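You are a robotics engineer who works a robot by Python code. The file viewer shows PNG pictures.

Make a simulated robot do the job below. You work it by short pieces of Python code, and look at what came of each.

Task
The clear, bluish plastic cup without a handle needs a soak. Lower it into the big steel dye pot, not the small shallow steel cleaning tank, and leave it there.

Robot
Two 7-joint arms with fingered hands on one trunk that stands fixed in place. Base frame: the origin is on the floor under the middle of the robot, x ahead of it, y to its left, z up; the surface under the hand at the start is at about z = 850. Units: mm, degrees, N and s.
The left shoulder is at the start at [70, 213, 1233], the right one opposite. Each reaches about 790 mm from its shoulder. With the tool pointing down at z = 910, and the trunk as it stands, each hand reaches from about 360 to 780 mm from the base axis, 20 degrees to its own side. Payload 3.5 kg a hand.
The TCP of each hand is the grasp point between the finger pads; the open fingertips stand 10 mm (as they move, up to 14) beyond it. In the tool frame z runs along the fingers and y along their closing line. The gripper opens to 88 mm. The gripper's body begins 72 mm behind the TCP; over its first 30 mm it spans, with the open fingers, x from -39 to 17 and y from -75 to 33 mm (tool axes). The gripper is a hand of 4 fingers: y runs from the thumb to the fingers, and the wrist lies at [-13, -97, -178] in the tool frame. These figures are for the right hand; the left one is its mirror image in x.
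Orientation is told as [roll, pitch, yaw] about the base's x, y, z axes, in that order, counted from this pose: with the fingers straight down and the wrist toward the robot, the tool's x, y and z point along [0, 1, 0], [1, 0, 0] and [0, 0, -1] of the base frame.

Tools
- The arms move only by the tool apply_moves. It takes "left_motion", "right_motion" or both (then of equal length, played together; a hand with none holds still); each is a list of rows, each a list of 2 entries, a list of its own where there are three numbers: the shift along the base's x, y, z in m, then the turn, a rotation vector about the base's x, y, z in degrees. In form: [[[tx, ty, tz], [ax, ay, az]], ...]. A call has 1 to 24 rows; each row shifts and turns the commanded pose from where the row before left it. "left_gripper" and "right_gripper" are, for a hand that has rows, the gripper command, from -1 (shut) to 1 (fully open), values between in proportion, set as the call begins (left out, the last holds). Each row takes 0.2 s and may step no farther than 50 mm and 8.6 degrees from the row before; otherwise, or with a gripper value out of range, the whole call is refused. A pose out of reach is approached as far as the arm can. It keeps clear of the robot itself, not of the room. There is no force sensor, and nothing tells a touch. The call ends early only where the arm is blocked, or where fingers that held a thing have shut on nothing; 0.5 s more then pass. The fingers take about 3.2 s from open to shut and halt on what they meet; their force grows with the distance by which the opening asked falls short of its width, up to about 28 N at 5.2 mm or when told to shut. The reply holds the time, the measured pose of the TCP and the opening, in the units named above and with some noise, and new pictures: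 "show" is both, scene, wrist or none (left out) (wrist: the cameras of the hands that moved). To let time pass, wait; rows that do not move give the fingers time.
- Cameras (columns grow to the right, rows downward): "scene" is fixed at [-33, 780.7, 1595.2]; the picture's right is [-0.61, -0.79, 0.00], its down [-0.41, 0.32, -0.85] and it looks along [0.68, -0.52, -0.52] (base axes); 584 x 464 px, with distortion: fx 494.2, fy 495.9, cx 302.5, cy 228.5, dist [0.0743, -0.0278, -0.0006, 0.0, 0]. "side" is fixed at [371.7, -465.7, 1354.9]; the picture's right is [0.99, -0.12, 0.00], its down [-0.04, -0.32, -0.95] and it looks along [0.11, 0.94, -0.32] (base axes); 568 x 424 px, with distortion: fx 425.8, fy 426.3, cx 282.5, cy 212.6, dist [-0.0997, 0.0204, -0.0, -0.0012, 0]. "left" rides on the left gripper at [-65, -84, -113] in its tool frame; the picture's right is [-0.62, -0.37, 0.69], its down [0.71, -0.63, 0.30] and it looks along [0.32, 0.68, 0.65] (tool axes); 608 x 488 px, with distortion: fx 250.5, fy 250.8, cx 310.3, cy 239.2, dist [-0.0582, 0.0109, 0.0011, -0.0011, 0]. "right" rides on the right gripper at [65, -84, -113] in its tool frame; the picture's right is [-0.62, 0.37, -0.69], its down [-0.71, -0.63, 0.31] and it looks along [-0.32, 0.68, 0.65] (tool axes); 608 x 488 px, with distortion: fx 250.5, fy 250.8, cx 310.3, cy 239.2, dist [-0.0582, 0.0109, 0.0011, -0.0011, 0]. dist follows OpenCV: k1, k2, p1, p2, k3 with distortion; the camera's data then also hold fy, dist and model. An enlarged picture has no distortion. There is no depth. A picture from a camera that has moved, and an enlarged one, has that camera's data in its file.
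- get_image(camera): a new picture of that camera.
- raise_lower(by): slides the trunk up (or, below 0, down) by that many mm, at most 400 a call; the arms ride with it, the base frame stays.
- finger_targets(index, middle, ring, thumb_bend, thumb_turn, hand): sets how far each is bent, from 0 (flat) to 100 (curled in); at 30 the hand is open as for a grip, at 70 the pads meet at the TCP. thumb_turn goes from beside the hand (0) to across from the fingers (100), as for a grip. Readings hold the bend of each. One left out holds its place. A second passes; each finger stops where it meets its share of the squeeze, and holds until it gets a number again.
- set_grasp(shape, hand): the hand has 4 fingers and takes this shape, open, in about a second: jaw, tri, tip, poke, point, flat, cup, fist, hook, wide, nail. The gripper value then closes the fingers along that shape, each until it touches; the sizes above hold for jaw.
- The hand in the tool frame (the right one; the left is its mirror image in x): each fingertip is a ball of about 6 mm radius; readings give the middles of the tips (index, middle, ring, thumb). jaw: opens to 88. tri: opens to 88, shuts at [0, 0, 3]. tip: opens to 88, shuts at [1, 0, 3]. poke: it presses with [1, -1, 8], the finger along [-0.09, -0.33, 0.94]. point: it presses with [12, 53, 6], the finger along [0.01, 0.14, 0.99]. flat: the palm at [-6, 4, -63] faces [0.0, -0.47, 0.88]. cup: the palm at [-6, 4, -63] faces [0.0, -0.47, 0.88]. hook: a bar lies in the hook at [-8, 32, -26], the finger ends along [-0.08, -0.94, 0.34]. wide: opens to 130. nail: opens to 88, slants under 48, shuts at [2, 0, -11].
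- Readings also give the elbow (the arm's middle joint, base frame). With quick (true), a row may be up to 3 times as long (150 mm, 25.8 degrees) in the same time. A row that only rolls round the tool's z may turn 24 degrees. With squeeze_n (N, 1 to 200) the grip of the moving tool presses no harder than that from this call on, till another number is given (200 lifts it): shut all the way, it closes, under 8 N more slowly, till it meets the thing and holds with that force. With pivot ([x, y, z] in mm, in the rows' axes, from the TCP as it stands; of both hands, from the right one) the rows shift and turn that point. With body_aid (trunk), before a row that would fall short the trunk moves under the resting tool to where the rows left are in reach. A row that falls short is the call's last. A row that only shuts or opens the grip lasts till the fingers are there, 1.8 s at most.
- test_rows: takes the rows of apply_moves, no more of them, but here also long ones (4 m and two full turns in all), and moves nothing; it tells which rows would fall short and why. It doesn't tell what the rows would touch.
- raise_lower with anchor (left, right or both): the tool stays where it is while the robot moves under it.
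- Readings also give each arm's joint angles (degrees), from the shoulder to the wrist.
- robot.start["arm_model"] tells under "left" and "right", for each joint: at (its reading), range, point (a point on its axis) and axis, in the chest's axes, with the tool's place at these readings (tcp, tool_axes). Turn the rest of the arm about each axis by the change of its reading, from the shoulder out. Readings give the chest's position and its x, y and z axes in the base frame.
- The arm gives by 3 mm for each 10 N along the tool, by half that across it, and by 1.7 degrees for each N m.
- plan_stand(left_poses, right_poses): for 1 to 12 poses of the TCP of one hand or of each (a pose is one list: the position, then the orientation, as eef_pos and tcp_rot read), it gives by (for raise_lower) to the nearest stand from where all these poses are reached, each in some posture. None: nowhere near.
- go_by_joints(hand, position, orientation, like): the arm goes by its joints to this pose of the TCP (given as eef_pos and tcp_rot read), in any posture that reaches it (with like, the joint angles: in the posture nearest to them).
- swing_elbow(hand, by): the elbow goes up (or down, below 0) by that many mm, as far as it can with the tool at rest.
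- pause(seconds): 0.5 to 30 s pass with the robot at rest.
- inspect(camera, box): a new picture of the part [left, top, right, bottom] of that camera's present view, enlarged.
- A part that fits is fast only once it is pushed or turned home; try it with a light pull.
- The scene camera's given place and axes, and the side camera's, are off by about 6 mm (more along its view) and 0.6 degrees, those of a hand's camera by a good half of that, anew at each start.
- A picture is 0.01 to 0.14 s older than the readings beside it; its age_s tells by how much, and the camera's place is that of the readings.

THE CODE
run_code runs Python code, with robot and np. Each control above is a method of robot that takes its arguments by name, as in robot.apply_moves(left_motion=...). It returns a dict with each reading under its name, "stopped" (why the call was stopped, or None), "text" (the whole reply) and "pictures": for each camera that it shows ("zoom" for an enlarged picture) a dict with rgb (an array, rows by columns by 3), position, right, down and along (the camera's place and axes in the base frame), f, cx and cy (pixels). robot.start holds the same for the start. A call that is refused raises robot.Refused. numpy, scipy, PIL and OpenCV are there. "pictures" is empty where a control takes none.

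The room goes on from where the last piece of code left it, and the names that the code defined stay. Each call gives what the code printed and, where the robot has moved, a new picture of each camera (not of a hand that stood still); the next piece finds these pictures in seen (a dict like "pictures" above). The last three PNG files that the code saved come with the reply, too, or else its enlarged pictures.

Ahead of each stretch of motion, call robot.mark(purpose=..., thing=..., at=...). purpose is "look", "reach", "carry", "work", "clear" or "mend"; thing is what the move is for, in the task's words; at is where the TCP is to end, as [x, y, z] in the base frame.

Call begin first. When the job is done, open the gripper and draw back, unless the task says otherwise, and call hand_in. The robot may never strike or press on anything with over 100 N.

Request:
begin()

```text
The code runs in /workdir/runs/start0.
time_s: 0.0
left_eef_pos: [347.2, 441.8, 1245.5]
left_tcp_rot: [0.0, -0.1, 0.0]
left_finger_gap: 87.6
left_shape: jaw
left_bend: [30.0, 30.0, 30.0, 30.0, 97.0]
left_fingertips: [[-5.2, 49.3, 2.2], [8.8, 50.4, 2.9], [23.7, 50.3, -0.1], [0.3, -50.5, 0.7]]
left_joint angles: [165.6, -2.7, -77.3, 114.1, -63.4, -30.6, -24.4]
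left_elbow: [154.5, 228.2, 1519.4]
right_eef_pos: [526.6, 55.4, 1331.2]
right_tcp_rot: [-0.2, 0.1, 0.0]
right_finger_gap: 87.7
right_shape: jaw
right_bend: [30.0, 30.0, 30.0, 30.0, 97.0]
right_fingertips: [[5.4, 48.8, 2.0], [-9.2, 49.9, 2.7], [-22.2, 50.2, -0.2], [0.1, -49.8, 0.8]]
right_joint angles: [155.2, -16.2, 46.5, 58.8, 56.3, -48.7, -10.7]
right_elbow: [204.1, -109.7, 1476.4]
trunk travel left (down, up): [-797.0, 43.0]
chest position: [2.2, 1.9, 1232.4]
chest axes: [[1.0, 0.0, -0.0023], [0.0, 1.0, -0.0016], [0.0023, 0.0016, 1.0]]
at 0 s; pictures: scene, right, left, side
```

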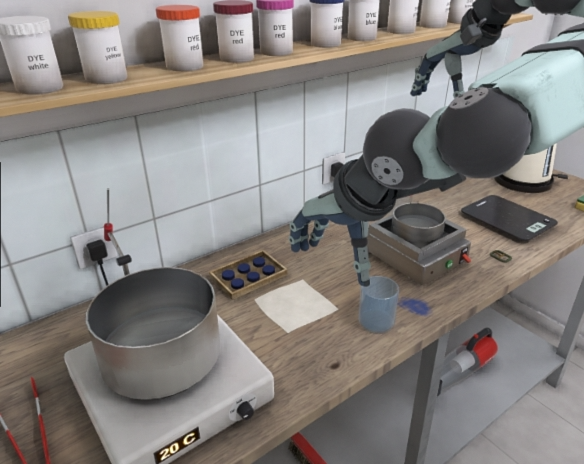

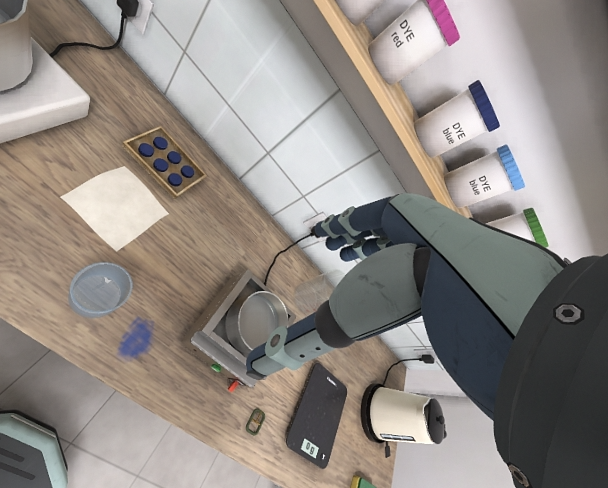

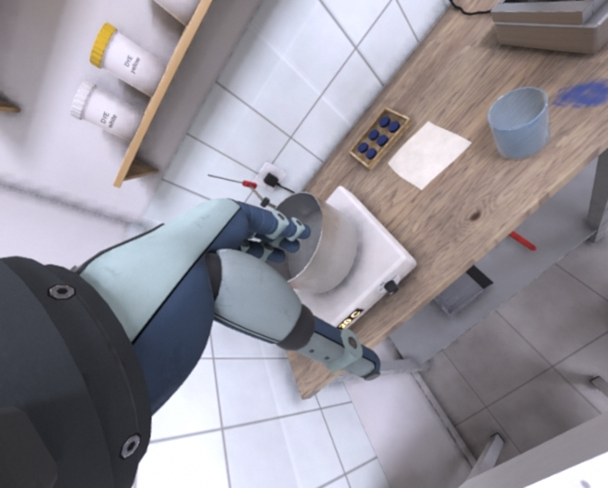

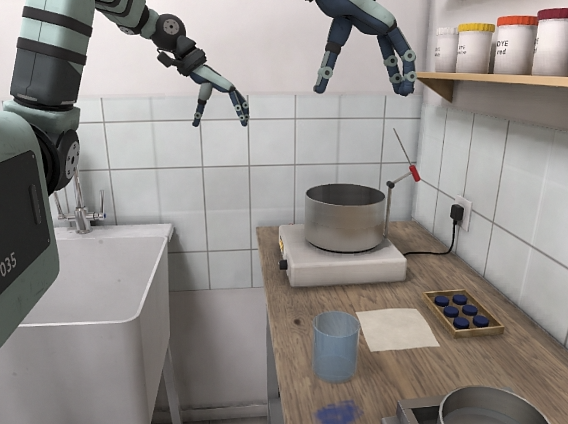

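```python
import numpy as np, cv2
from PIL import Image
print(robot.start.keys())
for k,v in robot.start['pictures'].items():
    print(k, {a:(b if a!='rgb' else b.shape) for a,b in v.items()})
print(robot.start['arm_model'])
Z={}
def zoom(name,cam,box):
    r=robot.inspect(camera=cam,box=box)
    p=r['pictures']['zoom']; Z[name]=p
    Image.fromarray(p['rgb']).save(name+'.png')
    print(name,{a:(b if a!='rgb' else b.shape) for a,b in p.items()})
zoom('a','scene',[50,180,290,440])
zoom('b','side',[260,120,440,300])
zoom('c','side',[290,295,385,390])
```

```text
dict_keys(['stopped', 'text', 'time_s', 'left_eef_pos', 'left_tcp_rot', 'left_finger_gap', 'left_shape', 'left_bend', 'left_fingertips', 'left_joint angles', 'left_elbow', 'right_eef_pos', 'right_tcp_rot', 'right_finger_gap', 'right_shape', 'right_bend', 'right_fingertips', 'right_joint angles', 'right_elbow', 'trunk travel left (down, up)', 'chest position', 'chest axes', 'pictures', 'arm_model'])
scene {'position': array([ -33. ,  780.7, 1595.2]), 'right': array([-0.6086, -0.7935,  0.    ]), 'down': array([-0.4145,  0.3179, -0.8527]), 'along': array([ 0.6766, -0.5189, -0.5224]), 'f': 494.2, 'cx': 302.5, 'cy': 228.5, 'fy': 495.9, 'dist': array([ 0.0743, -0.0278, -0.0006,  0.    ,  0.    ]), 'model': 'radial', 'age_s': 0.038, 'rgb': (464, 584, 3)}
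right {'position': array([ 441.5,  120.3, 1443.2]), 'right': array([ 0.3695, -0.6181,  0.6938]), 'down': array([-0.6303, -0.7154, -0.3017]), 'along': array([ 0.6828, -0.3259, -0.6539]), 'f': 250.5, 'cx': 310.3, 'cy': 239.2, 'fy': 250.8, 'dist': array([-0.0582,  0.0109,  0.0011, -0.0011,  0.    ]), 'model': 'radial', 'age_s': 0.024, 'rgb': (488, 608, 3)}
left {'position': array([ 261.9,  377.9, 1358.8]), 'right': array([-0.3687, -0.6207, -0.6919]), 'down': array([-0.63  ,  0.7142, -0.305 ]), 'along': array([ 0.6834,  0.3235, -0.6545]), 'f': 250.5, 'cx': 310.3, 'cy': 239.2, 'fy': 250.8, 'dist': array([-0.0582,  0.0109,  0.0011, -0.0011,  0.    ]), 'model': 'radial', 'age_s': 0.029, 'rgb': (488, 608, 3)}
side {'position': array([ 371.7, -465.7, 1354.9]), 'right': array([ 0.9929, -0.1185,  0.    ]), 'down': array([-0.0382, -0.3202, -0.9466]), 'along': array([ 0.1122,  0.9399, -0.3225]), 'f': 425.8, 'cx': 282.5, 'cy': 212.6, 'fy': 426.3, 'dist': array([-0.0997,  0.0204, -0.    , -0.0012,  0.    ]), 'model': 'radial', 'age_s': 0.053, 'rgb': (424, 568, 3)}
{'left': {'at': [165.59, -2.71, -77.29, 114.09, -63.41, -30.59, -24.38], 'range': [[-66.0, 170.0], [-23.0, 147.0], [-147.0, 147.0], [2.0, 144.0], [-84.0, 84.0], [-115.0, 115.0], [-172.0, 172.0]], 'point': [[67.2, 143.5, 0.5], [67.2, 211.0, 0.6], [89.0, 206.7, 86.3], [146.4, 224.8, 286.0], [178.7, 436.5, 222.3], [243.1, 451.8, 193.0], [276.3, 451.9, 149.2]], 'axis': [[0.0, -1.0, -0.0016], [-0.9691, -0.0004, 0.2467], [-0.2465, 0.0487, -0.9679], [-0.9428, 0.2194, 0.2511], [0.3167, 0.3533, 0.8803], [0.3286, -0.9114, 0.2476], [-0.6049, -0.0018, 0.7963]], 'slides': [False, False, False, False, False, False, False], 'tcp': [340.6, 439.6, 15.5], 'tool_axes': [[0.0001, 1.0, 0.0023], [1.0, -0.0002, 0.0038], [0.0038, 0.0023, -1.0]]}, 'right':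 {'at': [155.18, -16.18, 46.54, 58.78, 56.33, -48.67, -10.69], 'range': [[-66.0, 170.0], [-23.0, 147.0], [-147.0, 147.0], [2.0, 144.0], [-84.0, 84.0], [-115.0, 115.0], [-172.0, 172.0]], 'point': [[67.2, -147.3, 0.1], [67.2, -214.8, 0.0], [102.7, -190.3, 77.3], [201.2, -112.8, 244.0], [351.5, 47.7, 283.8], [422.9, 37.7, 278.0], [456.2, 37.8, 234.2]], 'axis': [[0.0, -1.0, -0.0016], [0.9086, 0.0007, -0.4177], [0.4012, 0.2774, 0.873], [-0.7396, 0.6604, 0.13], [-0.0629, 0.1245, -0.9902], [-0.1477, -0.9824, -0.1141], [0.6045, 0.0017, -0.7966]], 'slides': [False, False, False, False, False, False, False], 'tcp': [520.4, 50.6, 100.6], 'tool_axes': [[0.0, 1.0, 0.002], [1.0, 0.0, 0.0034], [0.0034, 0.002, -1.0]]}}
a {'position': array([ -33. ,  780.7, 1595.2]), 'right': array([-0.6086, -0.7935,  0.    ]), 'down': array([-0.4145,  0.3179, -0.8527]), 'along': array([ 0.6766, -0.5189, -0.5224]), 'f': 889.7, 'cx': 526.4, 'cy': 86.9, 'age_s': 0.038, 'rgb': (462, 584, 3)}
b {'position': array([ 371.7, -465.7, 1354.9]), 'right': array([ 0.9929, -0.1185,  0.    ]), 'down': array([-0.0382, -0.3202, -0.9466]), 'along': array([ 0.1122,  0.9399, -0.3225]), 'f': 978.8, 'cx': 125.2, 'cy': 216.6, 'age_s': 0.053, 'rgb': (421, 568, 3)}
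c {'position': array([ 371.7, -465.7, 1354.9]), 'right': array([ 0.9929, -0.1185,  0.    ]), 'down': array([-0.0382, -0.3202, -0.9466]), 'along': array([ 0.1122,  0.9399, -0.3225]), 'f': 1813.7, 'cx': 44.0, 'cy': -352.1, 'age_s': 0.053, 'rgb': (421, 568, 3)}
at 0 s; pictures: a.png, b.png, c.png
```

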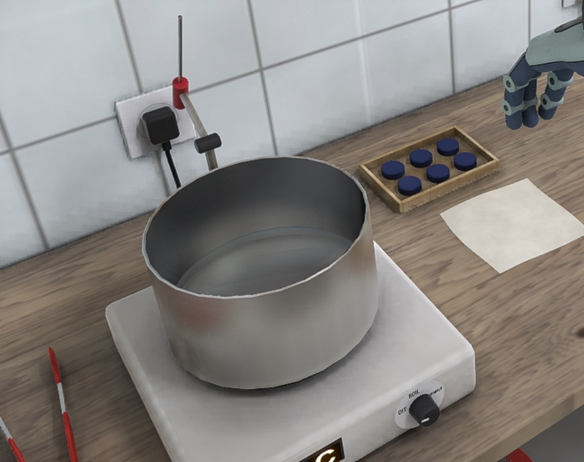

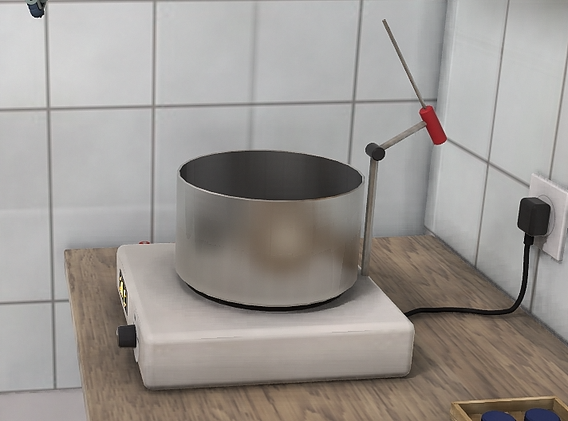

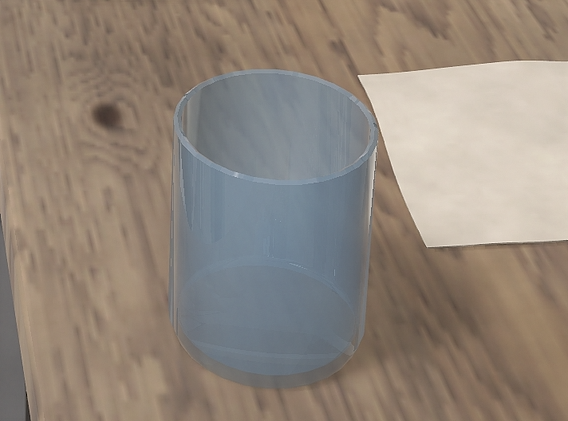

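```python
zoom('d','scene',[335,260,425,345])
zoom('e','right',[170,230,350,400])
zoom('f','right',[55,245,145,335])
```

```text
d {'position': array([ -33. ,  780.7, 1595.2]), 'right': array([-0.6086, -0.7935,  0.    ]), 'down': array([-0.4145,  0.3179, -0.8527]), 'along': array([ 0.6766, -0.5189, -0.5224]), 'f': 2705.8, 'cx': -130.6, 'cy': -171.1, 'age_s': 0.038, 'rgb': (462, 584, 3)}
e {'position': array([ 441.5,  120.3, 1443.2]), 'right': array([ 0.3695, -0.6181,  0.6938]), 'down': array([-0.6303, -0.7154, -0.3017]), 'along': array([ 0.6828, -0.3259, -0.6539]), 'f': 692.7, 'cx': 448.5, 'cy': 26.1, 'age_s': 0.024, 'rgb': (486, 608, 3)}
f {'position': array([ 441.5,  120.3, 1443.2]), 'right': array([ 0.3695, -0.6181,  0.6938]), 'down': array([-0.6303, -0.7154, -0.3017]), 'along': array([ 0.6828, -0.3259, -0.6539]), 'f': 1280.7, 'cx': 1425.5, 'cy': -29.4, 'age_s': 0.024, 'rgb': (486, 608, 3)}
at 0 s; pictures: d.png, e.png, f.png
```

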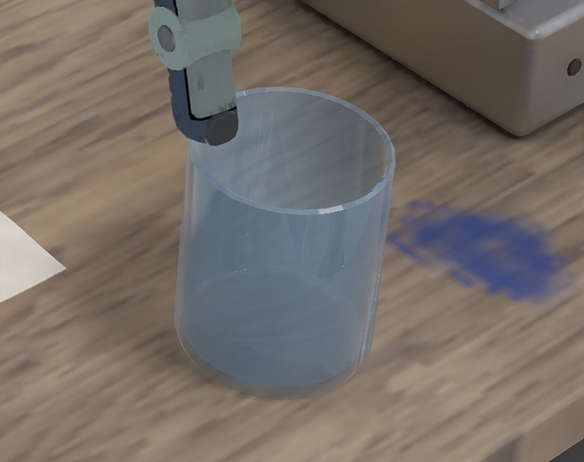

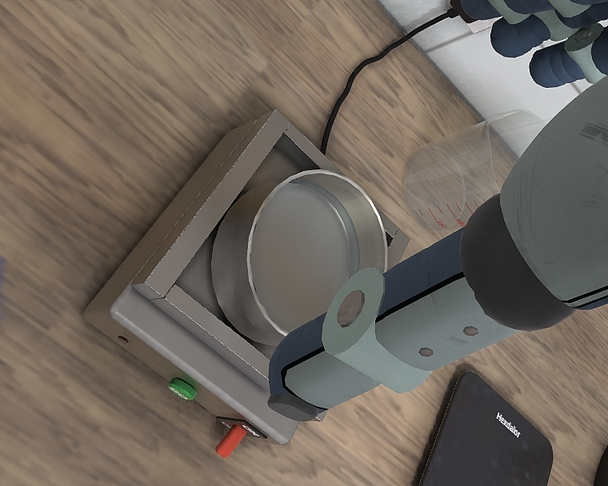

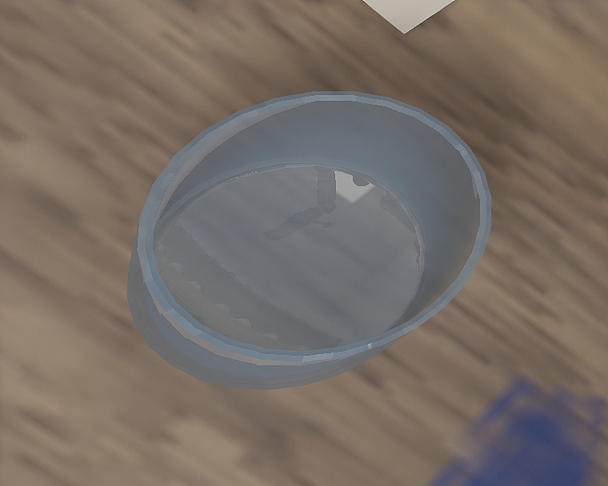

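```python
zoom('g','left',[475,75,565,170])
zoom('h','left',[240,160,430,340])
zoom('i','scene',[70,250,240,410])
```

```text
g {'position': array([ 261.9,  377.9, 1358.8]), 'right': array([-0.3687, -0.6207, -0.6919]), 'down': array([-0.63  ,  0.7142, -0.305 ]), 'along': array([ 0.6834,  0.3235, -0.6545]), 'f': 1152.8, 'cx': -719.9, 'cy': 815.1, 'age_s': 0.029, 'rgb': (486, 608, 3)}
h {'position': array([ 261.9,  377.9, 1358.8]), 'right': array([-0.3687, -0.6207, -0.6919]), 'down': array([-0.63  ,  0.7142, -0.305 ]), 'along': array([ 0.6834,  0.3235, -0.6545]), 'f': 663.4, 'cx': 235.8, 'cy': 214.0, 'age_s': 0.029, 'rgb': (486, 608, 3)}
i {'position': array([ -33. ,  780.7, 1595.2]), 'right': array([-0.6086, -0.7935,  0.    ]), 'down': array([-0.4145,  0.3179, -0.8527]), 'along': array([ 0.6766, -0.5189, -0.5224]), 'f': 1445.3, 'cx': 717.4, 'cy': -62.0, 'age_s': 0.038, 'rgb': (462, 584, 3)}
at 0 s; pictures: g.png, h.png, i.png
```

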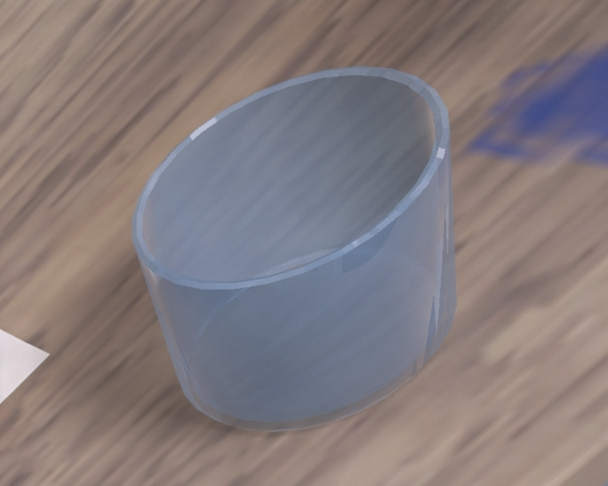

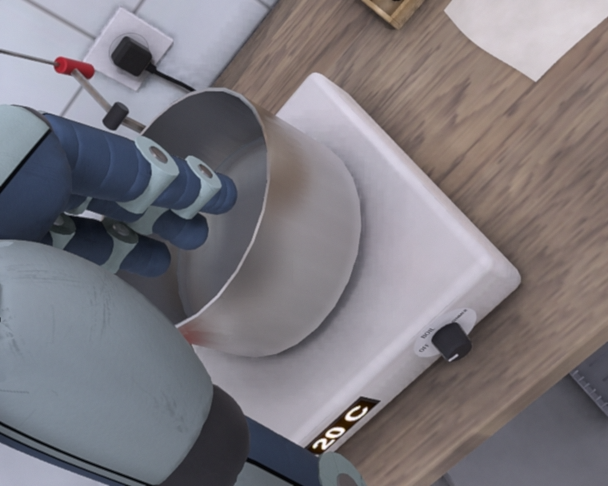

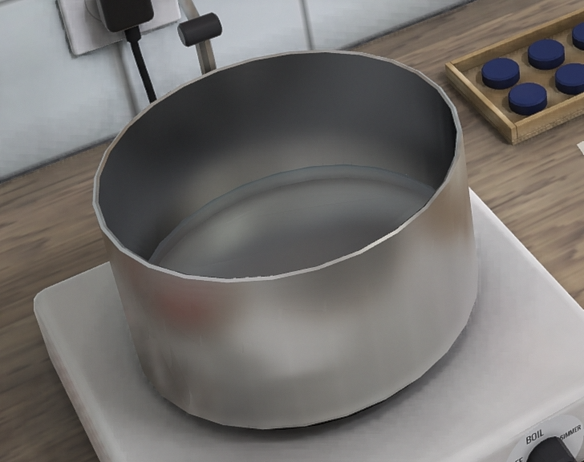

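```python
from scipy.optimize import least_squares
def ray(p,u,v):
    if 'dist' in p:
        K=np.array([[p['f'],0,p['cx']],[0,p.get('fy',p['f']),p['cy']],[0,0,1]])
        x,y=cv2.undistortPoints(np.array([[[u,v]]],float),K,np.array(p['dist']))[0,0]
    else:
        x,y=(u-p['cx'])/p['f'],(v-p['cy'])/p['f']
    d=p['along']+x*p['right']+y*p['down']
    return np.array(p['position']),d/np.linalg.norm(d)
def onz(p,u,v,z):
    o,d=ray(p,u,v); return o+d*(z-o[2])/d[2]
def proj(p,P):
    P=np.atleast_2d(P)-p['position']
    c=np.stack([P@p['right'],P@p['down'],P@p['along']],1)
    if 'dist' in p:
        K=np.array([[p['f'],0,p['cx']],[0,p.get('fy',p['f']),p['cy']],[0,0,1]])
        return cv2.projectPoints(c,np.zeros(3),np.zeros(3),K,np.array(p['dist']))[0][:,0]
    return np.stack([p['cx']+p['f']*c[:,0]/c[:,2],p['cy']+p['f']*c[:,1]/c[:,2]],1)
def tri(obs):
    A=np.zeros((3,3));b=np.zeros(3);R=[]
    for p,u,v in obs:
        o,d=ray(p,u,v);M=np.eye(3)-np.outer(d,d);A+=M;b+=M@o;R.append((o,M))
    X=np.linalg.solve(A,b)
    return X.round(1),[round(float(np.linalg.norm(M@(X-o))),1) for o,M in R]
def fitc(obs,x0):
    def res(x):
        r=[]
        for k,pts in obs.items():
            for u,v in pts:
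                P=onz(Z[k],u,v,x[2]); r.append(np.hypot(P[0]-x[0],P[1]-x[1])-x[3])
        return r
    s=least_squares(res,x0); print('fit',s.x.round(1),'rms',np.sqrt(np.mean(s.fun**2)).round(2))
    for k,pts in obs.items():
        P=np.array([onz(Z[k],u,v,s.x[2]) for u,v in pts])
        t=least_squares(lambda x:np.hypot(P[:,0]-x[0],P[:,1]-x[1])-x[2],s.x[[0,1,3]])
        print('  ',k,t.x.round(1),np.sqrt(np.mean(t.fun**2)).round(2))
    return s.x
cupobs={'c':[(174,118),(190,90),(220,75),(265,69),(320,79),(360,102),(378,135),(365,163),(335,179),(290,185),(236,177),(195,155)],
'd':[(270,87),(320,92),(365,112),(395,160),(380,191),(345,210),(300,214),(250,206),(210,184),(189,150)],
'f':[(330,91),(400,104),(465,143),(491,210),(465,280),(400,338),(315,363),(230,355),(165,315),(138,245),(160,175),(230,118)],
'g':[(133,235),(150,180),(200,125),(280,84),(360,67),(420,80),(449,125),(440,170),(400,217),(330,262),(240,288),(170,285)]}
cup=fitc(cupobs,[540,150,940,37])
potobs={'i':[(93,200),(108,150),(150,108),(215,71),(310,51),(390,58),(440,88),(463,140),(447,188),(400,233),(325,268),(235,281),(160,273),(110,240)],
'b':[(177,175),(200,157),(260,150),(330,160),(364,180),(345,194),(275,202),(210,194)],
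'h':[(215,88),(250,102),(269,150),(266,200),(245,260),(215,300),(180,325),(150,122),(185,97)]}
pot=fitc(potobs,[600,550,1030,100])
# cup base
for k,pts in {'c':[(200,366),(235,383),(275,389),(320,381),(350,360)],'d':[(195,365),(230,390),(285,399),(330,391),(355,372)],'g':[(200,412),(260,432),(330,421),(400,386),(445,343)],'f':[(132,315),(165,360),(250,390),(320,378)]}.items():
    t=least_squares(lambda z:[np.hypot(*(onz(Z[k],u,v,z[0])[:2]-cup[:2]))-cup[3] for u,v in pts],[850.]);print('cup base',k,t.x,t.fun.round(1))
for k,pts in {'i':[(160,395),(200,420),(270,430),(340,418),(410,385),(465,330)],'b':[(190,287),(230,303),(275,307),(320,302),(350,288)],'h':[(360,230),(345,285),(310,335),(260,356),(220,352)]}.items():
    t=least_squares(lambda z:[np.hypot(*(onz(Z[k],u,v,z[0])[:2]-pot[:2]))-pot[3] for u,v in pts],[920.]);print('pot base',k,t.x,t.fun.round(1))
for nm,pts in {'water':[(152,255),(200,207),(260,178),(340,164),(400,172),(435,187)],'floor':[(170,252),(215,212),(270,189),(340,180),(400,187),(425,197)]}.items():
    t=least_squares(lambda z:[np.hypot(*(onz(Z['i'],u,v,z[0])[:2]-pot[:2]))-pot[3]+2 for u,v in pts],[940.]);print(nm,t.x,t.fun.round(1))
print('paper corner',tri([(Z['d'],66,268),(Z['c'],427,247),(Z['f'],404,33),(Z['g'],49,354)]))
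print('probe red',tri([(Z['a'],180,93),(Z['b'],433,125),(Z['h'],74,68)]))
print('probe knob',tri([(Z['a'],207,143),(Z['b'],375,151),(Z['h'],116,115)]))
print('probe tip',tri([(Z['a'],181,16),(Z['b'],385,20)]))
```

```text
fit [534.6 144.7 939.5  40.6] rms 2.61
   c [538.1 145.7  40.5] 0.38
   d [527.5 144.2  39.9] 0.2
   f [534.4 144.5  40.3] 0.35
   g [536.3 143.3  40.2] 0.41
fit [ 654.3  581.5 1040.   104.8] rms 4.36
   i [647.8 581.7 104.8] 0.8
   b [661.6 582.5 104.6] 1.47
   h [657.  580.3 104.3] 0.7
cup base c [846.28207357] [-1.9 -0.5  0.5  1.3  1.5]
cup base d [842.59917616] [-4.9 -1.1  1.1  3.3  3.3]
cup base g [853.77345906] [-0.3  0.6  0.  -0.5  0. ]
cup base f [856.48814799] [-0.1  0.2  0.5 -0.9]
pot base i [917.95936267] [ 0.3  0.3 -0.6 -0.9  0.   2.1]
pot base b [922.28453748] [-7.5 -0.7  1.1  3.3  6.2]
pot base h [929.66487943] [ 1.3 -0.2  0.4 -2.7  1.5]
water [940.89040219] [-1.2 -0.3 -0.6 -0.1  0.7  2.2]
floor [927.82145465] [-1.1  1.8  0.8 -1.7 -0.3  0.3]
paper corner (array([616.6, 183.4, 843.9]), [5.8, 3.4, 1.7, 2.0])
probe red (array([ 849.1,  581. , 1089. ]), [4.8, 4.5, 1.5])
probe knob (array([ 782.8,  580.7, 1060. ]), [4.7, 4.6, 0.3])
probe tip (array([ 781. ,  577.7, 1209. ]), [4.4, 4.4])
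at 0 s; pictures: none, as the robot has not moved
```

```python
from scipy.spatial.transform import Rotation as Rot
zoom('j','side',[295,0,435,110])
zoom('k','side',[120,0,280,140])
zoom('l','side',[400,10,568,130])
S=robot.start['pictures']
print('shelf corner',tri([(S['side'],416,74),(S['left'],115,184)]))
for yaw in [0,20,32,45]:
  for pitch in [0,-10,-20]:
    r=robot.plan_stand(left_poses=[[655,581,995,0,pitch,yaw],[655,581,1140,0,pitch,yaw]])
    print(yaw,pitch,r['text'])
```

```text
j {'position': array([ 371.7, -465.7, 1354.9]), 'right': array([ 0.9929, -0.1185,  0.    ]), 'down': array([-0.0382, -0.3202, -0.9466]), 'along': array([ 0.1122,  0.9399, -0.3225]), 'f': 1524.3, 'cx': -22.8, 'cy': 790.3, 'age_s': 0.053, 'rgb': (421, 568, 3)}
k {'position': array([ 371.7, -465.7, 1354.9]), 'right': array([ 0.9929, -0.1185,  0.    ]), 'down': array([-0.0382, -0.3202, -0.9466]), 'along': array([ 0.1122,  0.9399, -0.3225]), 'f': 1212.3, 'cx': 527.5, 'cy': 628.3, 'age_s': 0.053, 'rgb': (421, 568, 3)}
l {'position': array([ 371.7, -465.7, 1354.9]), 'right': array([ 0.9929, -0.1185,  0.    ]), 'down': array([-0.0382, -0.3202, -0.9466]), 'along': array([ 0.1122,  0.9399, -0.3225]), 'f': 1290.0, 'cx': -360.5, 'cy': 665.5, 'age_s': 0.053, 'rgb': (421, 568, 3)}
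shelf corner (array([ 909.7,  758.4, 1344.2]), [0.8, 0.8])
0 0 by: None
0 -10 by: None
0 -20 by: None
20 0 by: None
20 -10 by: None
20 -20 by: 0.0
32 0 by: None
32 -10 by: None
32 -20 by: 0.0
45 0 by: None
45 -10 by: None
45 -20 by: 0.0
at 0 s; pictures: scene, side, j.png, k.png, l.png
```

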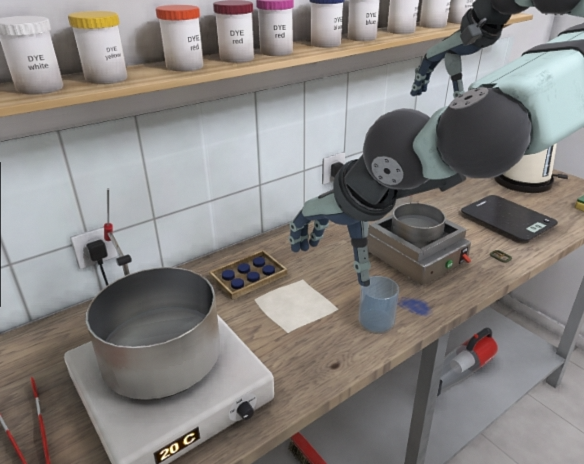

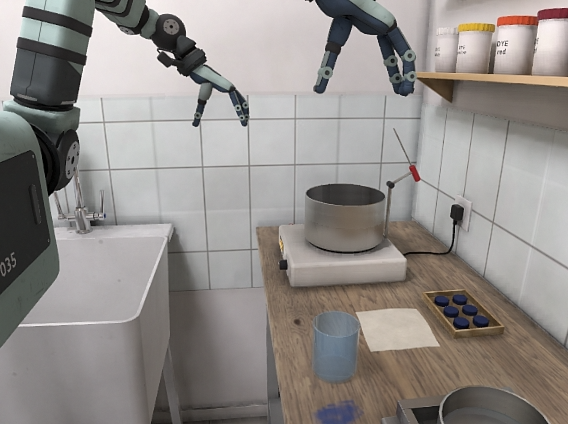

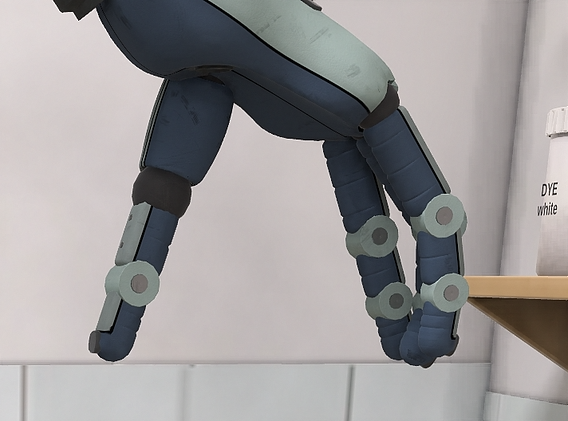

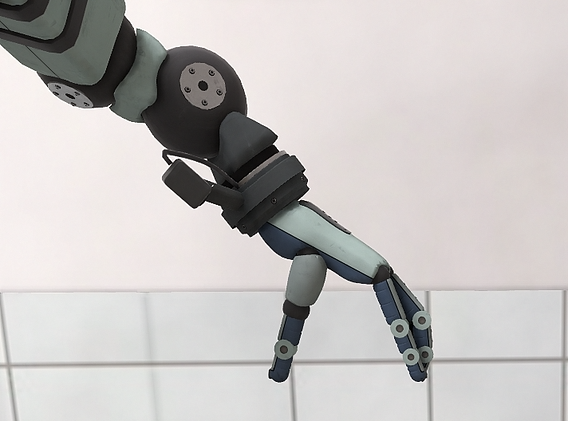

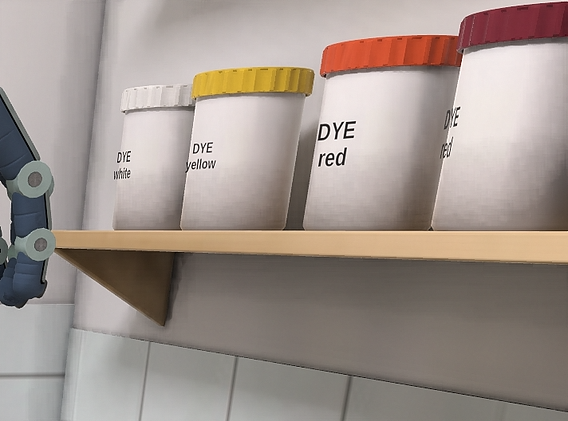

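```python
R0=np.array([[0,1,0],[1,0,0],[0,0,-1.]]).T
def RR(rpy): return Rot.from_euler('xyz',rpy,degrees=True).as_matrix()@R0
st=robot.start
def ony(p,u,v,y):
    o,d=ray(p,u,v); return o+d*(y-o[1])/d[1]
Pr=np.array(st['right_eef_pos']);Rr=RR(st['right_tcp_rot'])
print('tips proj j',proj(Z['j'],Pr+np.array(st['right_fingertips'])@Rr.T).round())
Pl=np.array(st['left_eef_pos']);Rl=RR(st['left_tcp_rot'])
print('tips proj k',proj(Z['k'],Pl+np.array(st['left_fingertips'])@Rl.T).round())
print('tips proj a',proj(Z['a'],Pl+np.array(st['left_fingertips'])@Rl.T).round())
print('tips proj d',proj(Z['d'],Pl+np.array(st['left_fingertips'])@Rl.T).round())
print('tips proj left',proj(S['left'],Pl+np.array(st['left_fingertips'])@Rl.T).round())
print('thumb inner');
for uv in [(115,343),(133,350),(143,312),(160,285),(168,255),(178,218),(192,190),(218,150),(233,102),(280,137),(325,140)]:
    print(uv,(Rr.T@(ony(Z['j'],*uv,55.4)-Pr)).round(1))
print('index inner')
for uv in [(402,342),(385,348),(376,320),(362,290),(356,258),(342,220),(324,145)]:
    print(uv,(Rr.T@(ony(Z['j'],*uv,63)-Pr)).round(1))
print('ring inner')
for uv in [(436,337),(418,340),(421,310),(416,280),(415,240),(400,205),(362,135)]:
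    print(uv,(Rr.T@(ony(Z['j'],*uv,30)-Pr)).round(1))
am=st['arm_model']['left']
def fk(q,chest=None):
    ch=np.array(st['chest position']) if chest is None else np.array(chest); CA=np.array(st['chest axes']).T
    Rm=np.eye(3);t=np.zeros(3);pts=[]
    for i in range(7):
        p=np.array(am['point'][i]);a=np.array(am['axis'][i]);a=a/np.linalg.norm(a)
        pts.append(ch+CA@(Rm@p+t))
        Ri=Rot.from_rotvec(a*np.radians(q[i]-am['at'][i])).as_matrix()
        t=t+Rm@(p-Ri@p);Rm=Rm@Ri
    return ch+CA@(Rm@np.array(am['tcp'])+t),CA@Rm@np.array(am['tool_axes']).T,np.array(pts)
P,Rm,pts=fk(am['at']);print(P,pts.round())
lo,hi=np.array(am['range']).T
def ik(P,Rt,q0):
    def f(q):
        p,r,_=fk(q); return np.r_[p-P,5*np.degrees(Rot.from_matrix(r@Rt.T).as_rotvec()),0.01*(q-q0)]
    s=least_squares(f,np.clip(q0,lo+.1,hi-.1),bounds=(lo,hi)); return s.x,np.linalg.norm(s.fun[:6])
u=np.array([585,368,0.]);u/=np.linalg.norm(u)
for pitch in [0,-10,-13,-16,-20]:
  for off in [0,15,25,40,55]:
    out=[]
    for z in [995,1130]:
        q,e=ik(np.array([655,581,z])-off*u,RR([0,pitch,32]),np.array([110,30,-77,40,-60,-30,-24.]))
        out.append((round(e,1),round(q[3])))
    print(pitch,off,out)
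```

```text
tips proj j [[382. 350.]
 [401. 354.]
 [418. 347.]
 [105. 348.]]
tips proj k [[415. 376.]
 [416. 375.]
 [415. 368.]
 [277. 376.]]
tips proj a [[542. 104.]
 [526. 111.]
 [510. 114.]
 [630. 170.]]
tips proj d [[ -82. -119.]
 [-131.  -99.]
 [-181.  -89.]
 [ 186.   83.]]
tips proj left [[302. 229.]
 [291. 242.]
 [277. 254.]
 [365. 361.]]
thumb inner
(115, 343) [ -0.  -46.3  -0.8]
(133, 350) [  0.  -40.1   1.4]
(143, 312) [ -0.  -37.2 -10.7]
(160, 285) [ -0.1 -31.7 -19.2]
(168, 255) [ -0.1 -29.4 -28.6]
(178, 218) [ -0.1 -26.6 -40.1]
(192, 190) [ -0.2 -22.3 -48.6]
(218, 150) [ -0.2 -14.3 -60.8]
(233, 102) [ -0.3 -10.1 -75. ]
(280, 137) [ -0.2   6.1 -64.9]
(325, 140) [ -0.2  21.3 -64.1]
index inner
(402, 342) [ 7.6 56.4 -0.5]
(385, 348) [ 7.6 50.5  1.4]
(376, 320) [ 7.6 46.4 -7.8]
(362, 290) [  7.5  40.6 -17.6]
(356, 258) [  7.5  37.6 -28. ]
(342, 220) [  7.5  31.7 -40. ]
(324, 145) [  7.4  23.6 -63.2]
ring inner
(436, 337) [-25.4  54.6  -3.4]
(418, 340) [-25.4  48.6  -2.5]
(421, 310) [-25.4  48.7 -11.8]
(416, 280) [-25.5  46.1 -21. ]
(415, 240) [-25.5  44.6 -33. ]
(400, 205) [-25.6  38.6 -43.4]
(362, 135) [-25.6  24.4 -63.6]
[ 342.83565  441.5248  1246.41326] [[  69.  145. 1233.]
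 [  69.  213. 1233.]
 [  91.  209. 1318.]
 [ 149.  227. 1518.]
 [ 181.  439. 1454.]
 [ 246.  454. 1424.]
 [ 279.  454. 1380.]]
0 0 [(np.float64(5.3), 11), (np.float64(6.6), 11)]
0 15 [(np.float64(0.0), 24), (np.float64(0.0), 22)]
0 25 [(np.float64(0.0), 34), (np.float64(0.0), 31)]
0 40 [(np.float64(0.0), 46), (np.float64(0.0), 42)]
0 55 [(np.float64(0.0), 54), (np.float64(0.0), 51)]
-10 0 [(np.float64(0.0), 38), (np.float64(0.0), 38)]
-10 15 [(np.float64(0.0), 49), (np.float64(0.0), 48)]
-10 25 [(np.float64(0.0), 54), (np.float64(0.0), 54)]
-10 40 [(np.float64(0.0), 62), (np.float64(0.0), 61)]
-10 55 [(np.float64(0.0), 68), (np.float64(0.0), 68)]
-13 0 [(np.float64(0.0), 44), (np.float64(0.0), 45)]
-13 15 [(np.float64(0.0), 53), (np.float64(0.0), 54)]
-13 25 [(np.float64(0.0), 58), (np.float64(0.0), 59)]
-13 40 [(np.float64(0.0), 65), (np.float64(0.0), 66)]
-13 55 [(np.float64(0.0), 71), (np.float64(0.0), 72)]
-16 0 [(np.float64(0.0), 49), (np.float64(0.0), 51)]
-16 15 [(np.float64(0.0), 57), (np.float64(0.0), 59)]
-16 25 [(np.float64(0.0), 62), (np.float64(0.0), 63)]
-16 40 [(np.float64(0.0), 68), (np.float64(0.0), 69)]
-16 55 [(np.float64(0.0), 74), (np.float64(0.0), 75)]
-20 0 [(np.float64(0.0), 54), (np.float64(0.0), 57)]
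-20 15 [(np.float64(0.0), 61), (np.float64(0.0), 64)]
-20 25 [(np.float64(0.0), 65), (np.float64(0.0), 68)]
-20 40 [(np.float64(0.0), 71), (np.float64(0.0), 74)]
-20 55 [(np.float64(0.0), 77), (np.float64(0.0), 79)]
at 0 s; pictures: none, as the robot has not moved
```

```python
def rows_from(poses):
    rows=[]
    for (p0,r0),(p1,r1) in zip(poses[:-1],poses[1:]):
        rows.append([((np.array(p1)-np.array(p0))/1000).tolist(),np.degrees(Rot.from_matrix(RR(r1)@RR(r0).T).as_rotvec()).tolist()])
    return rows
pl=np.array([655,581,1003.])-44*u
print(pl)
poses=[(Pl,[0,0,0]),([496,143,1000],[0,0,0]),([496,143,925],[0,0,0]),([496,160,1060],[0,0,0]),([540,380,1150],[0,0,18]),(pl+[0,0,147],[0,0,32]),(pl,[0,0,32]),(pl+[0,0,120],[0,0,32])]
print(robot.test_rows(left_motion=rows_from(poses))['text'])
for off in [39,44,50,55]:
    p=np.array([655,581,1003.])-off*u
    print(off,robot.plan_stand(left_poses=[[*p,0,0,32],[*(p+[0,0,147]),0,0,32],[496,143,925,0,0,0]])['text'])
# shelf front edge
for z in [1320,1335,1350]:
    print(z,onz(S['scene'],0,113,z).round(),onz(S['scene'],300,62,z).round(),onz(S['left'],115,184,z).round(),onz(S['right'],385,92,z).round())
```

```text
[ 617.75618968  557.57141505 1003.        ]
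left hand would fall short: row 1 (row 1: the arm would meet the robot's body; short by 207.0 mm and 0.0 degrees; another posture of the arm reaches the last pose; with body_aid the robot looks for a place from which the rows are in reach)
left fingertips at the last pose, as now bent (base frame): [[660.0, 580.0, 1122.0], [653.0, 592.0, 1121.0], [646.0, 604.0, 1124.0], [573.0, 531.0, 1123.0]]
39 by: None
44 by: 0.0
50 by: 0.0
55 by: 0.0
1320 [ 915.  682. 1320.] [ 910.   64. 1320.] [1894. 1337. 1320.] [1001.   80. 1320.]
1335 [ 864.  688. 1335.] [ 859.  104. 1335.] [1263.  966. 1335.] [ 933.   85. 1335.]
1350 [ 812.  693. 1350.] [ 808.  143. 1350.] [ 632.  595. 1350.] [ 865.   90. 1350.]
at 0 s; pictures: scene, side
```

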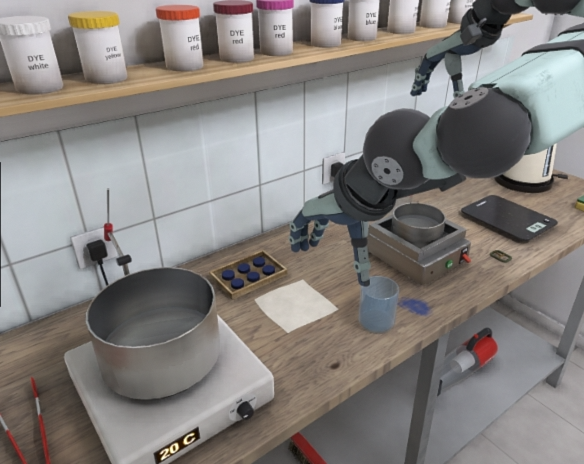

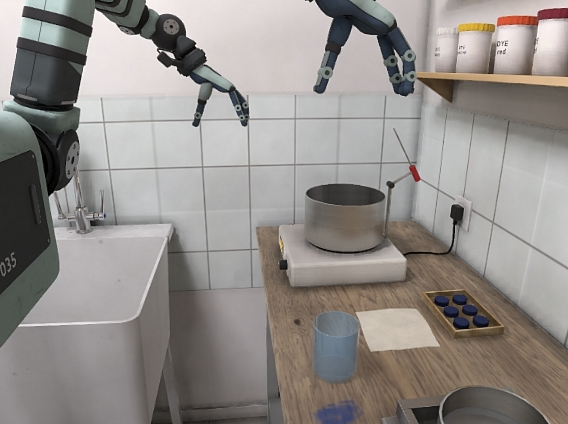

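```python
from scipy.interpolate import CubicSpline
def bez(ctrl,r0,r1,n,ease=True):
    from math import comb
    C=np.array(ctrl,float);m=len(C)-1
    T=np.linspace(0,1,400)
    B=sum(comb(m,i)*((1-T)**(m-i)*T**i)[:,None]*C[i] for i in range(m+1))
    L=np.r_[0,np.cumsum(np.linalg.norm(np.diff(B,axis=0),axis=1))]
    w=np.ones(n)
    if ease and n>=5: w[0]=w[-1]=.4;w[1]=w[-2]=.8
    s=np.r_[0,np.cumsum(w)]/w.sum()
    return [(np.array([np.interp(x*L[-1],L,B[:,k]) for k in range(3)]),np.array(r0)+(np.array(r1)-np.array(r0))*x) for x in s]
cc=np.array([535,144.3,0])
def gp(yaw,z): 
    a=np.radians(yaw); return cc-39*np.array([np.cos(a),np.sin(a),0])-2*np.array([-np.sin(a),np.cos(a),0])+[0,0,z]
for yaw in [0,-20,-40]:
  for nm,mid in {'straight':None,'fwd':[500,440,1150],'down':[400,440,1050],'both':[480,420,1080]}.items():
    g=gp(yaw,985)
    ctrl=[Pl]+([mid] if mid else [])+[g+[0,0,70],g]
    ps=bez(ctrl,[0,0,0],[0,0,yaw],13)
    print(yaw,nm,robot.test_rows(left_motion=rows_from(ps+[(gp(yaw,925),[0,0,yaw])]))['text'].split('\n')[0])
q=np.array(am['at'])
for p,r in bez([Pl,gp(0,985)],[0,0,0],[0,0,0],8,False):
    q,e=ik(p,RR(r),q);print(p.round(),q.round(),round(e,1),fk(q)[2][3].round())
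```

```text
0 straight left hand would fall short: row 6 (row 6: the arm would meet the robot's body; short by 29.0 mm and 0.0 degrees; another posture of the arm reaches the last pose; with body_aid the robot looks for a place from which the rows are in reach)
0 fwd every row is in reach
0 down every row is in reach
0 both every row is in reach
-20 straight every row is in reach
-20 fwd every row is in reach
-20 down every row is in reach
-20 both every row is in reach
-40 straight every row is in reach
-40 fwd every row is in reach
-40 down every row is in reach
-40 both every row is in reach
[ 347.  442. 1246.] [165.  -2. -77. 114. -63. -30. -24.] 0.0 [ 152.  228. 1517.]
[ 366.  404. 1213.] [161.  -8. -73. 122. -62. -23. -25.] 0.0 [ 173.  200. 1510.]
[ 384.  367. 1180.] [157. -13. -68. 128. -60. -14. -23.] 0.0 [ 193.  174. 1499.]
[ 403.  329. 1148.] [153. -18. -62. 132. -59.  -6. -20.] 0.0 [ 213.  147. 1484.]
[ 422.  292. 1115.] [149. -23. -54. 134. -57.   3. -14.] 0.0 [ 230.  119. 1464.]
[ 440.  255. 1083.] [150. -23. -38. 134. -45.  10.  -7.] 0.0 [ 227.  114. 1463.]
[ 459.  217. 1050.] [149. -23. -25. 131. -33.  15.   2.] 0.0 [ 235.  109. 1455.]
[ 477.  180. 1018.] [145. -23. -13. 127. -21.  18.  11.] 0.0 [ 250.  104. 1441.]
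[496. 142. 985.] [139. -23.  -4. 121.  -9.  19.  19.] 0.0 [ 268.  100. 1421.]
at 0 s; pictures: scene, side
```

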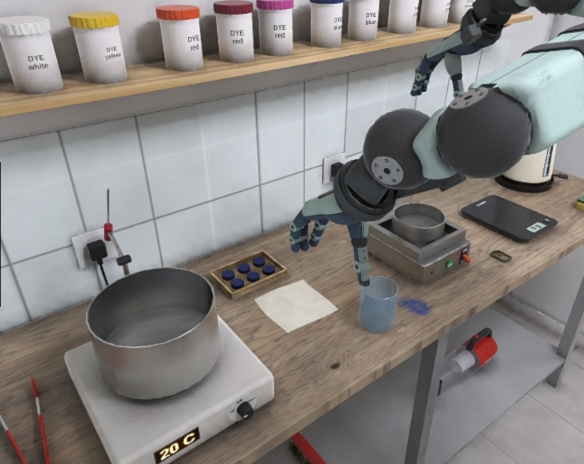

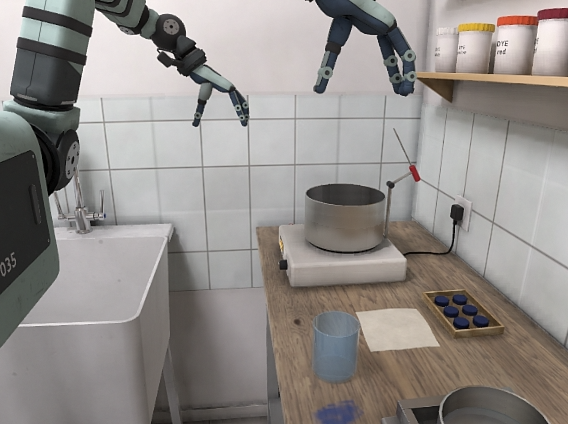

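```python
pl=np.array([655,581,1003.])-47*u
for yaw in [0,-10,-20]:
  for nm,mid in {'mild':[440,410,1130],'both':[480,420,1080]}.items():
    g=gp(yaw,985)
    ps=bez([Pl,mid,g+[0,0,70],g],[0,0,0],[0,0,yaw],12)
    ps+=[(gp(yaw,925),[0,0,yaw]),(gp(yaw,985),[0,0,yaw])]
    ps+=bez([g,g+[0,20,120],[560,400,1150],pl+[0,0,147]],[0,0,yaw],[0,0,32],7,False)[1:]
    ps+=[(pl,[0,0,32]),(pl+[0,0,100],[0,0,32]),(pl+[-90,-60,180],[0,0,32])]
    print(yaw,nm,len(ps),robot.test_rows(left_motion=rows_from(ps))['text'].split('\n')[0])
```

```text
0 mild 25 left hand would fall short: row 7 (row 7: the arm would meet the robot's body; short by 31.0 mm and 0.0 degrees; another posture of the arm reaches the last pose; with body_aid the robot looks for a place from which the rows are in reach)
0 both 25 every row is in reach
-10 mild 25 every row is in reach
-10 both 25 every row is in reach
-20 mild 25 every row is in reach
-20 both 25 every row is in reach
at 0 s; pictures: scene, side
```

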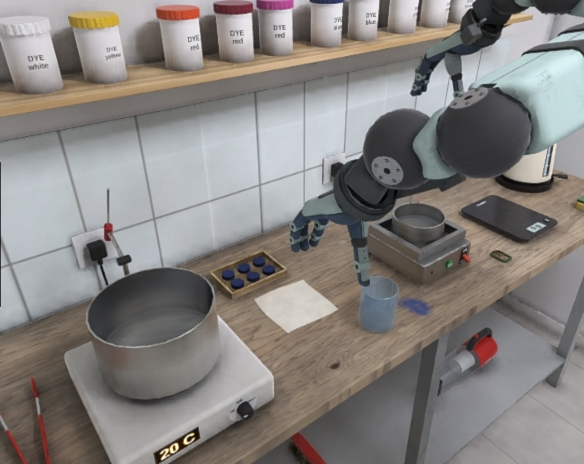

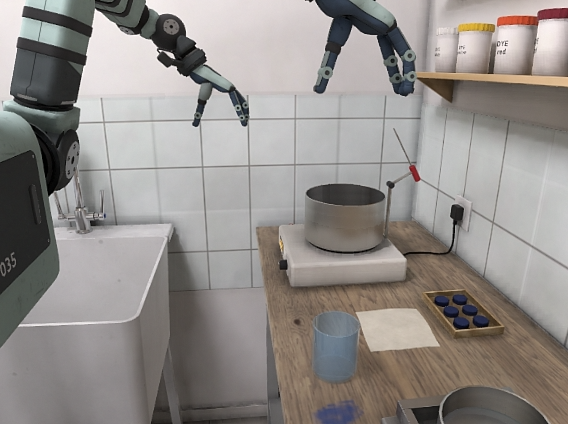

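```python
YAW=-15
robot.mark(purpose='reach',thing='clear bluish plastic cup',at=gp(YAW,925).round(1).tolist())
r=robot.set_grasp(shape='tri',hand='left');print(r['text'])
zoom('k2','side',[170,50,270,140])
zoom('k3','scene',[275,170,405,295])
```

```text
time_s: 0.9
left_eef_pos: [347.2, 441.4, 1245.6]
left_tcp_rot: [-0.1, 0.0, 0.0]
left_finger_gap: 86.1
left_shape: tri
left_bend: [31.0, 30.0, 92.0, 30.0, 97.0]
left_fingertips: [[-7.0, 49.5, 1.5], [6.9, 49.4, 2.9], [20.8, -7.5, -42.0], [0.3, -50.5, 0.7]]
left_joint angles: [165.6, -2.7, -77.2, 114.0, -63.4, -30.7, -24.3]
left_elbow: [154.5, 228.2, 1519.4]
right_eef_pos: [526.9, 55.3, 1331.6]
right_tcp_rot: [-0.2, 0.1, 0.0]
right_finger_gap: 88.0
right_shape: jaw
right_bend: [30.0, 30.0, 30.0, 30.0, 97.0]
right_fingertips: [[5.4, 48.8, 2.0], [-9.2, 49.9, 2.7], [-22.2, 50.2, -0.2], [0.1, -49.8, 0.8]]
right_joint angles: [155.1, -16.4, 46.3, 58.4, 56.3, -49.0, -10.9]
right_elbow: [204.1, -109.7, 1476.4]
trunk travel left (down, up): [-797.0, 43.0]
chest position: [2.1, 1.9, 1232.4]
chest axes: [[1.0, 0.0, -0.0022], [0.0, 1.0, -0.0015], [0.0022, 0.0015, 1.0]]
k2 {'position': array([ 371.7, -465.7, 1354.9]), 'right': array([ 0.9929, -0.1185,  0.    ]), 'down': array([-0.0382, -0.3202, -0.9466]), 'along': array([ 0.1122,  0.9399, -0.3225]), 'f': 1926.7, 'cx': 572.0, 'cy': 750.3, 'age_s': 0.052, 'rgb': (421, 568, 3)}
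k3 {'position': array([ -33. ,  780.7, 1595.2]), 'right': array([-0.6086, -0.7935,  0.    ]), 'down': array([-0.4145,  0.3179, -0.8527]), 'along': array([ 0.6766, -0.5189, -0.5224]), 'f': 1835.7, 'cx': 153.3, 'cy': 216.0, 'age_s': 0.038, 'rgb': (462, 584, 3)}
at 1 s; pictures: scene, side, k2.png, k3.png
```

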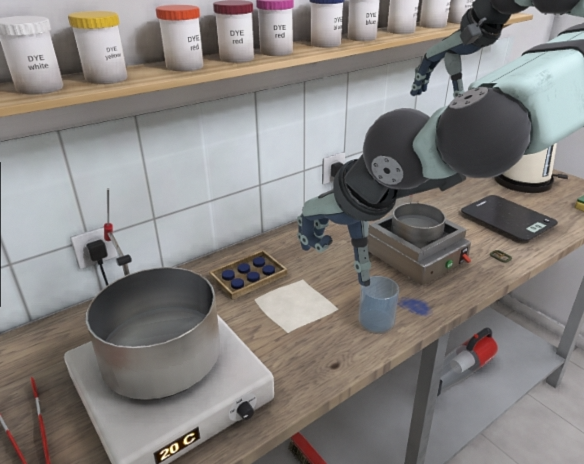

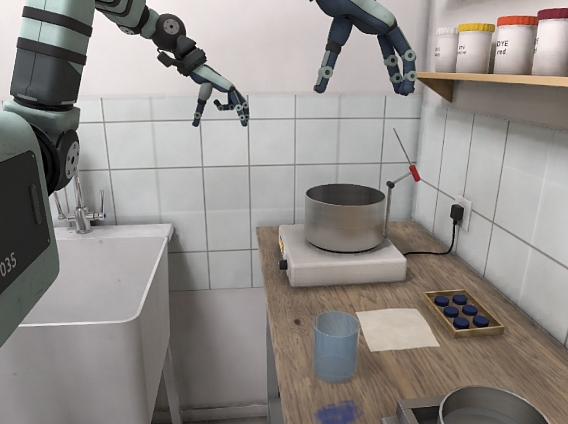

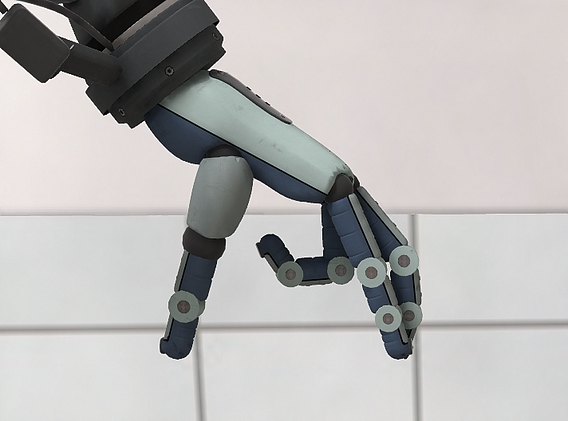

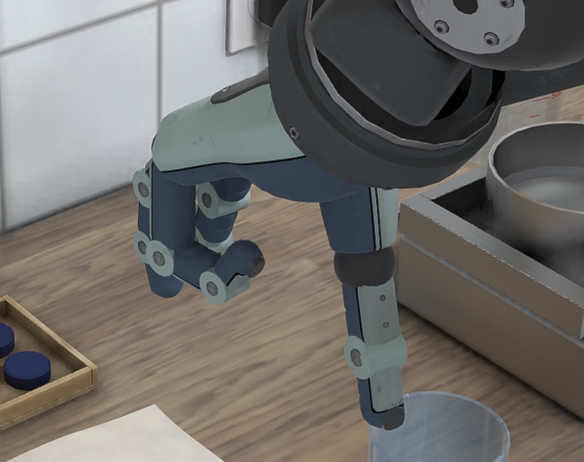

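```python
def gp(yaw,z): 
    a=np.radians(yaw); return cc-39*np.array([np.cos(a),np.sin(a),0])+[0,0,z]
g=gp(YAW,972)
ps=bez([Pl,[460,415,1110],g+[0,0,80],g],[0,0,0],[0,0,YAW],14)
rows=rows_from(ps)
t=robot.test_rows(left_motion=rows)['text'];print(t)
if t.startswith('every'):
    r=robot.apply_moves(left_motion=rows,left_gripper=-0.2);print(r['text'])
    zoom('m','side',[270,250,400,390])
    zoom('n','left',[270,210,450,370])
    zoom('o','right',[40,230,160,350])
```

```text
every row is in reach
left fingertips at the last pose, as now bent (base frame): [[541.0, 135.0, 971.0], [545.0, 148.0, 970.0], [494.0, 177.0, 1015.0], [447.0, 168.0, 972.0]]
time_s: 5.0
left_eef_pos: [496.6, 155.1, 974.9]
left_tcp_rot: [0.3, 0.2, -15.1]
left_finger_gap: 35.5
left_shape: tri
left_bend: [54.0, 54.0, 95.0, 54.0, 100.0]
left_fingertips: [[-7.0, 23.5, 2.7], [7.0, 24.6, 3.3], [20.7, -5.5, -47.0], [-0.3, -26.1, 1.3]]
left_joint angles: [136.0, -10.1, -5.7, 120.1, -17.1, 20.8, -9.2]
left_elbow: [291.3, 162.9, 1422.3]
right_eef_pos: [526.6, 55.0, 1331.1]
right_tcp_rot: [-0.2, 0.1, 0.0]
right_finger_gap: 88.0
right_shape: jaw
right_bend: [30.0, 30.0, 30.0, 30.0, 97.0]
right_fingertips: [[5.4, 48.8, 2.0], [-9.2, 49.9, 2.7], [-22.2, 50.2, -0.2], [0.1, -49.8, 0.8]]
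right_joint angles: [155.3, -16.3, 46.6, 58.8, 56.4, -48.8, -10.7]
right_elbow: [202.4, -108.7, 1476.7]
left joints allow a turn about the tool's z of: [200.0, -10.0]
trunk travel left (down, up): [-797.0, 43.0]
chest position: [3.8, 1.0, 1233.2]
chest axes: [[1.0, 0.0, -0.0031], [0.0, 1.0, -0.0007], [0.0031, 0.0007, 1.0]]
m {'position': array([ 371.7, -465.7, 1354.9]), 'right': array([ 0.9929, -0.1185,  0.    ]), 'down': array([-0.0382, -0.3202, -0.9466]), 'along': array([ 0.1122,  0.9399, -0.3225]), 'f': 1241.4, 'cx': 126.4, 'cy': -109.1, 'age_s': 0.034, 'rgb': (421, 568, 3)}
n {'position': array([ 398.6,  112.7, 1086.3]), 'right': array([-0.5178, -0.4983, -0.6954]), 'down': array([-0.4219,  0.8558, -0.2991]), 'along': array([ 0.7442,  0.1385, -0.6534]), 'f': 739.8, 'cx': 150.9, 'cy': 88.1, 'age_s': 0.044, 'rgb': (486, 608, 3)}
o {'position': array([ 441.6,  120. , 1443.2]), 'right': array([ 0.3703, -0.6176,  0.6939]), 'down': array([-0.6306, -0.7156, -0.3004]), 'along': array([ 0.6821, -0.3264, -0.6544]), 'f': 956.2, 'cx': 1144.5, 'cy': 38.5, 'age_s': 0.038, 'rgb': (486, 608, 3)}
at 5 s; pictures: scene, left, side, m.png, n.png, o.png
```

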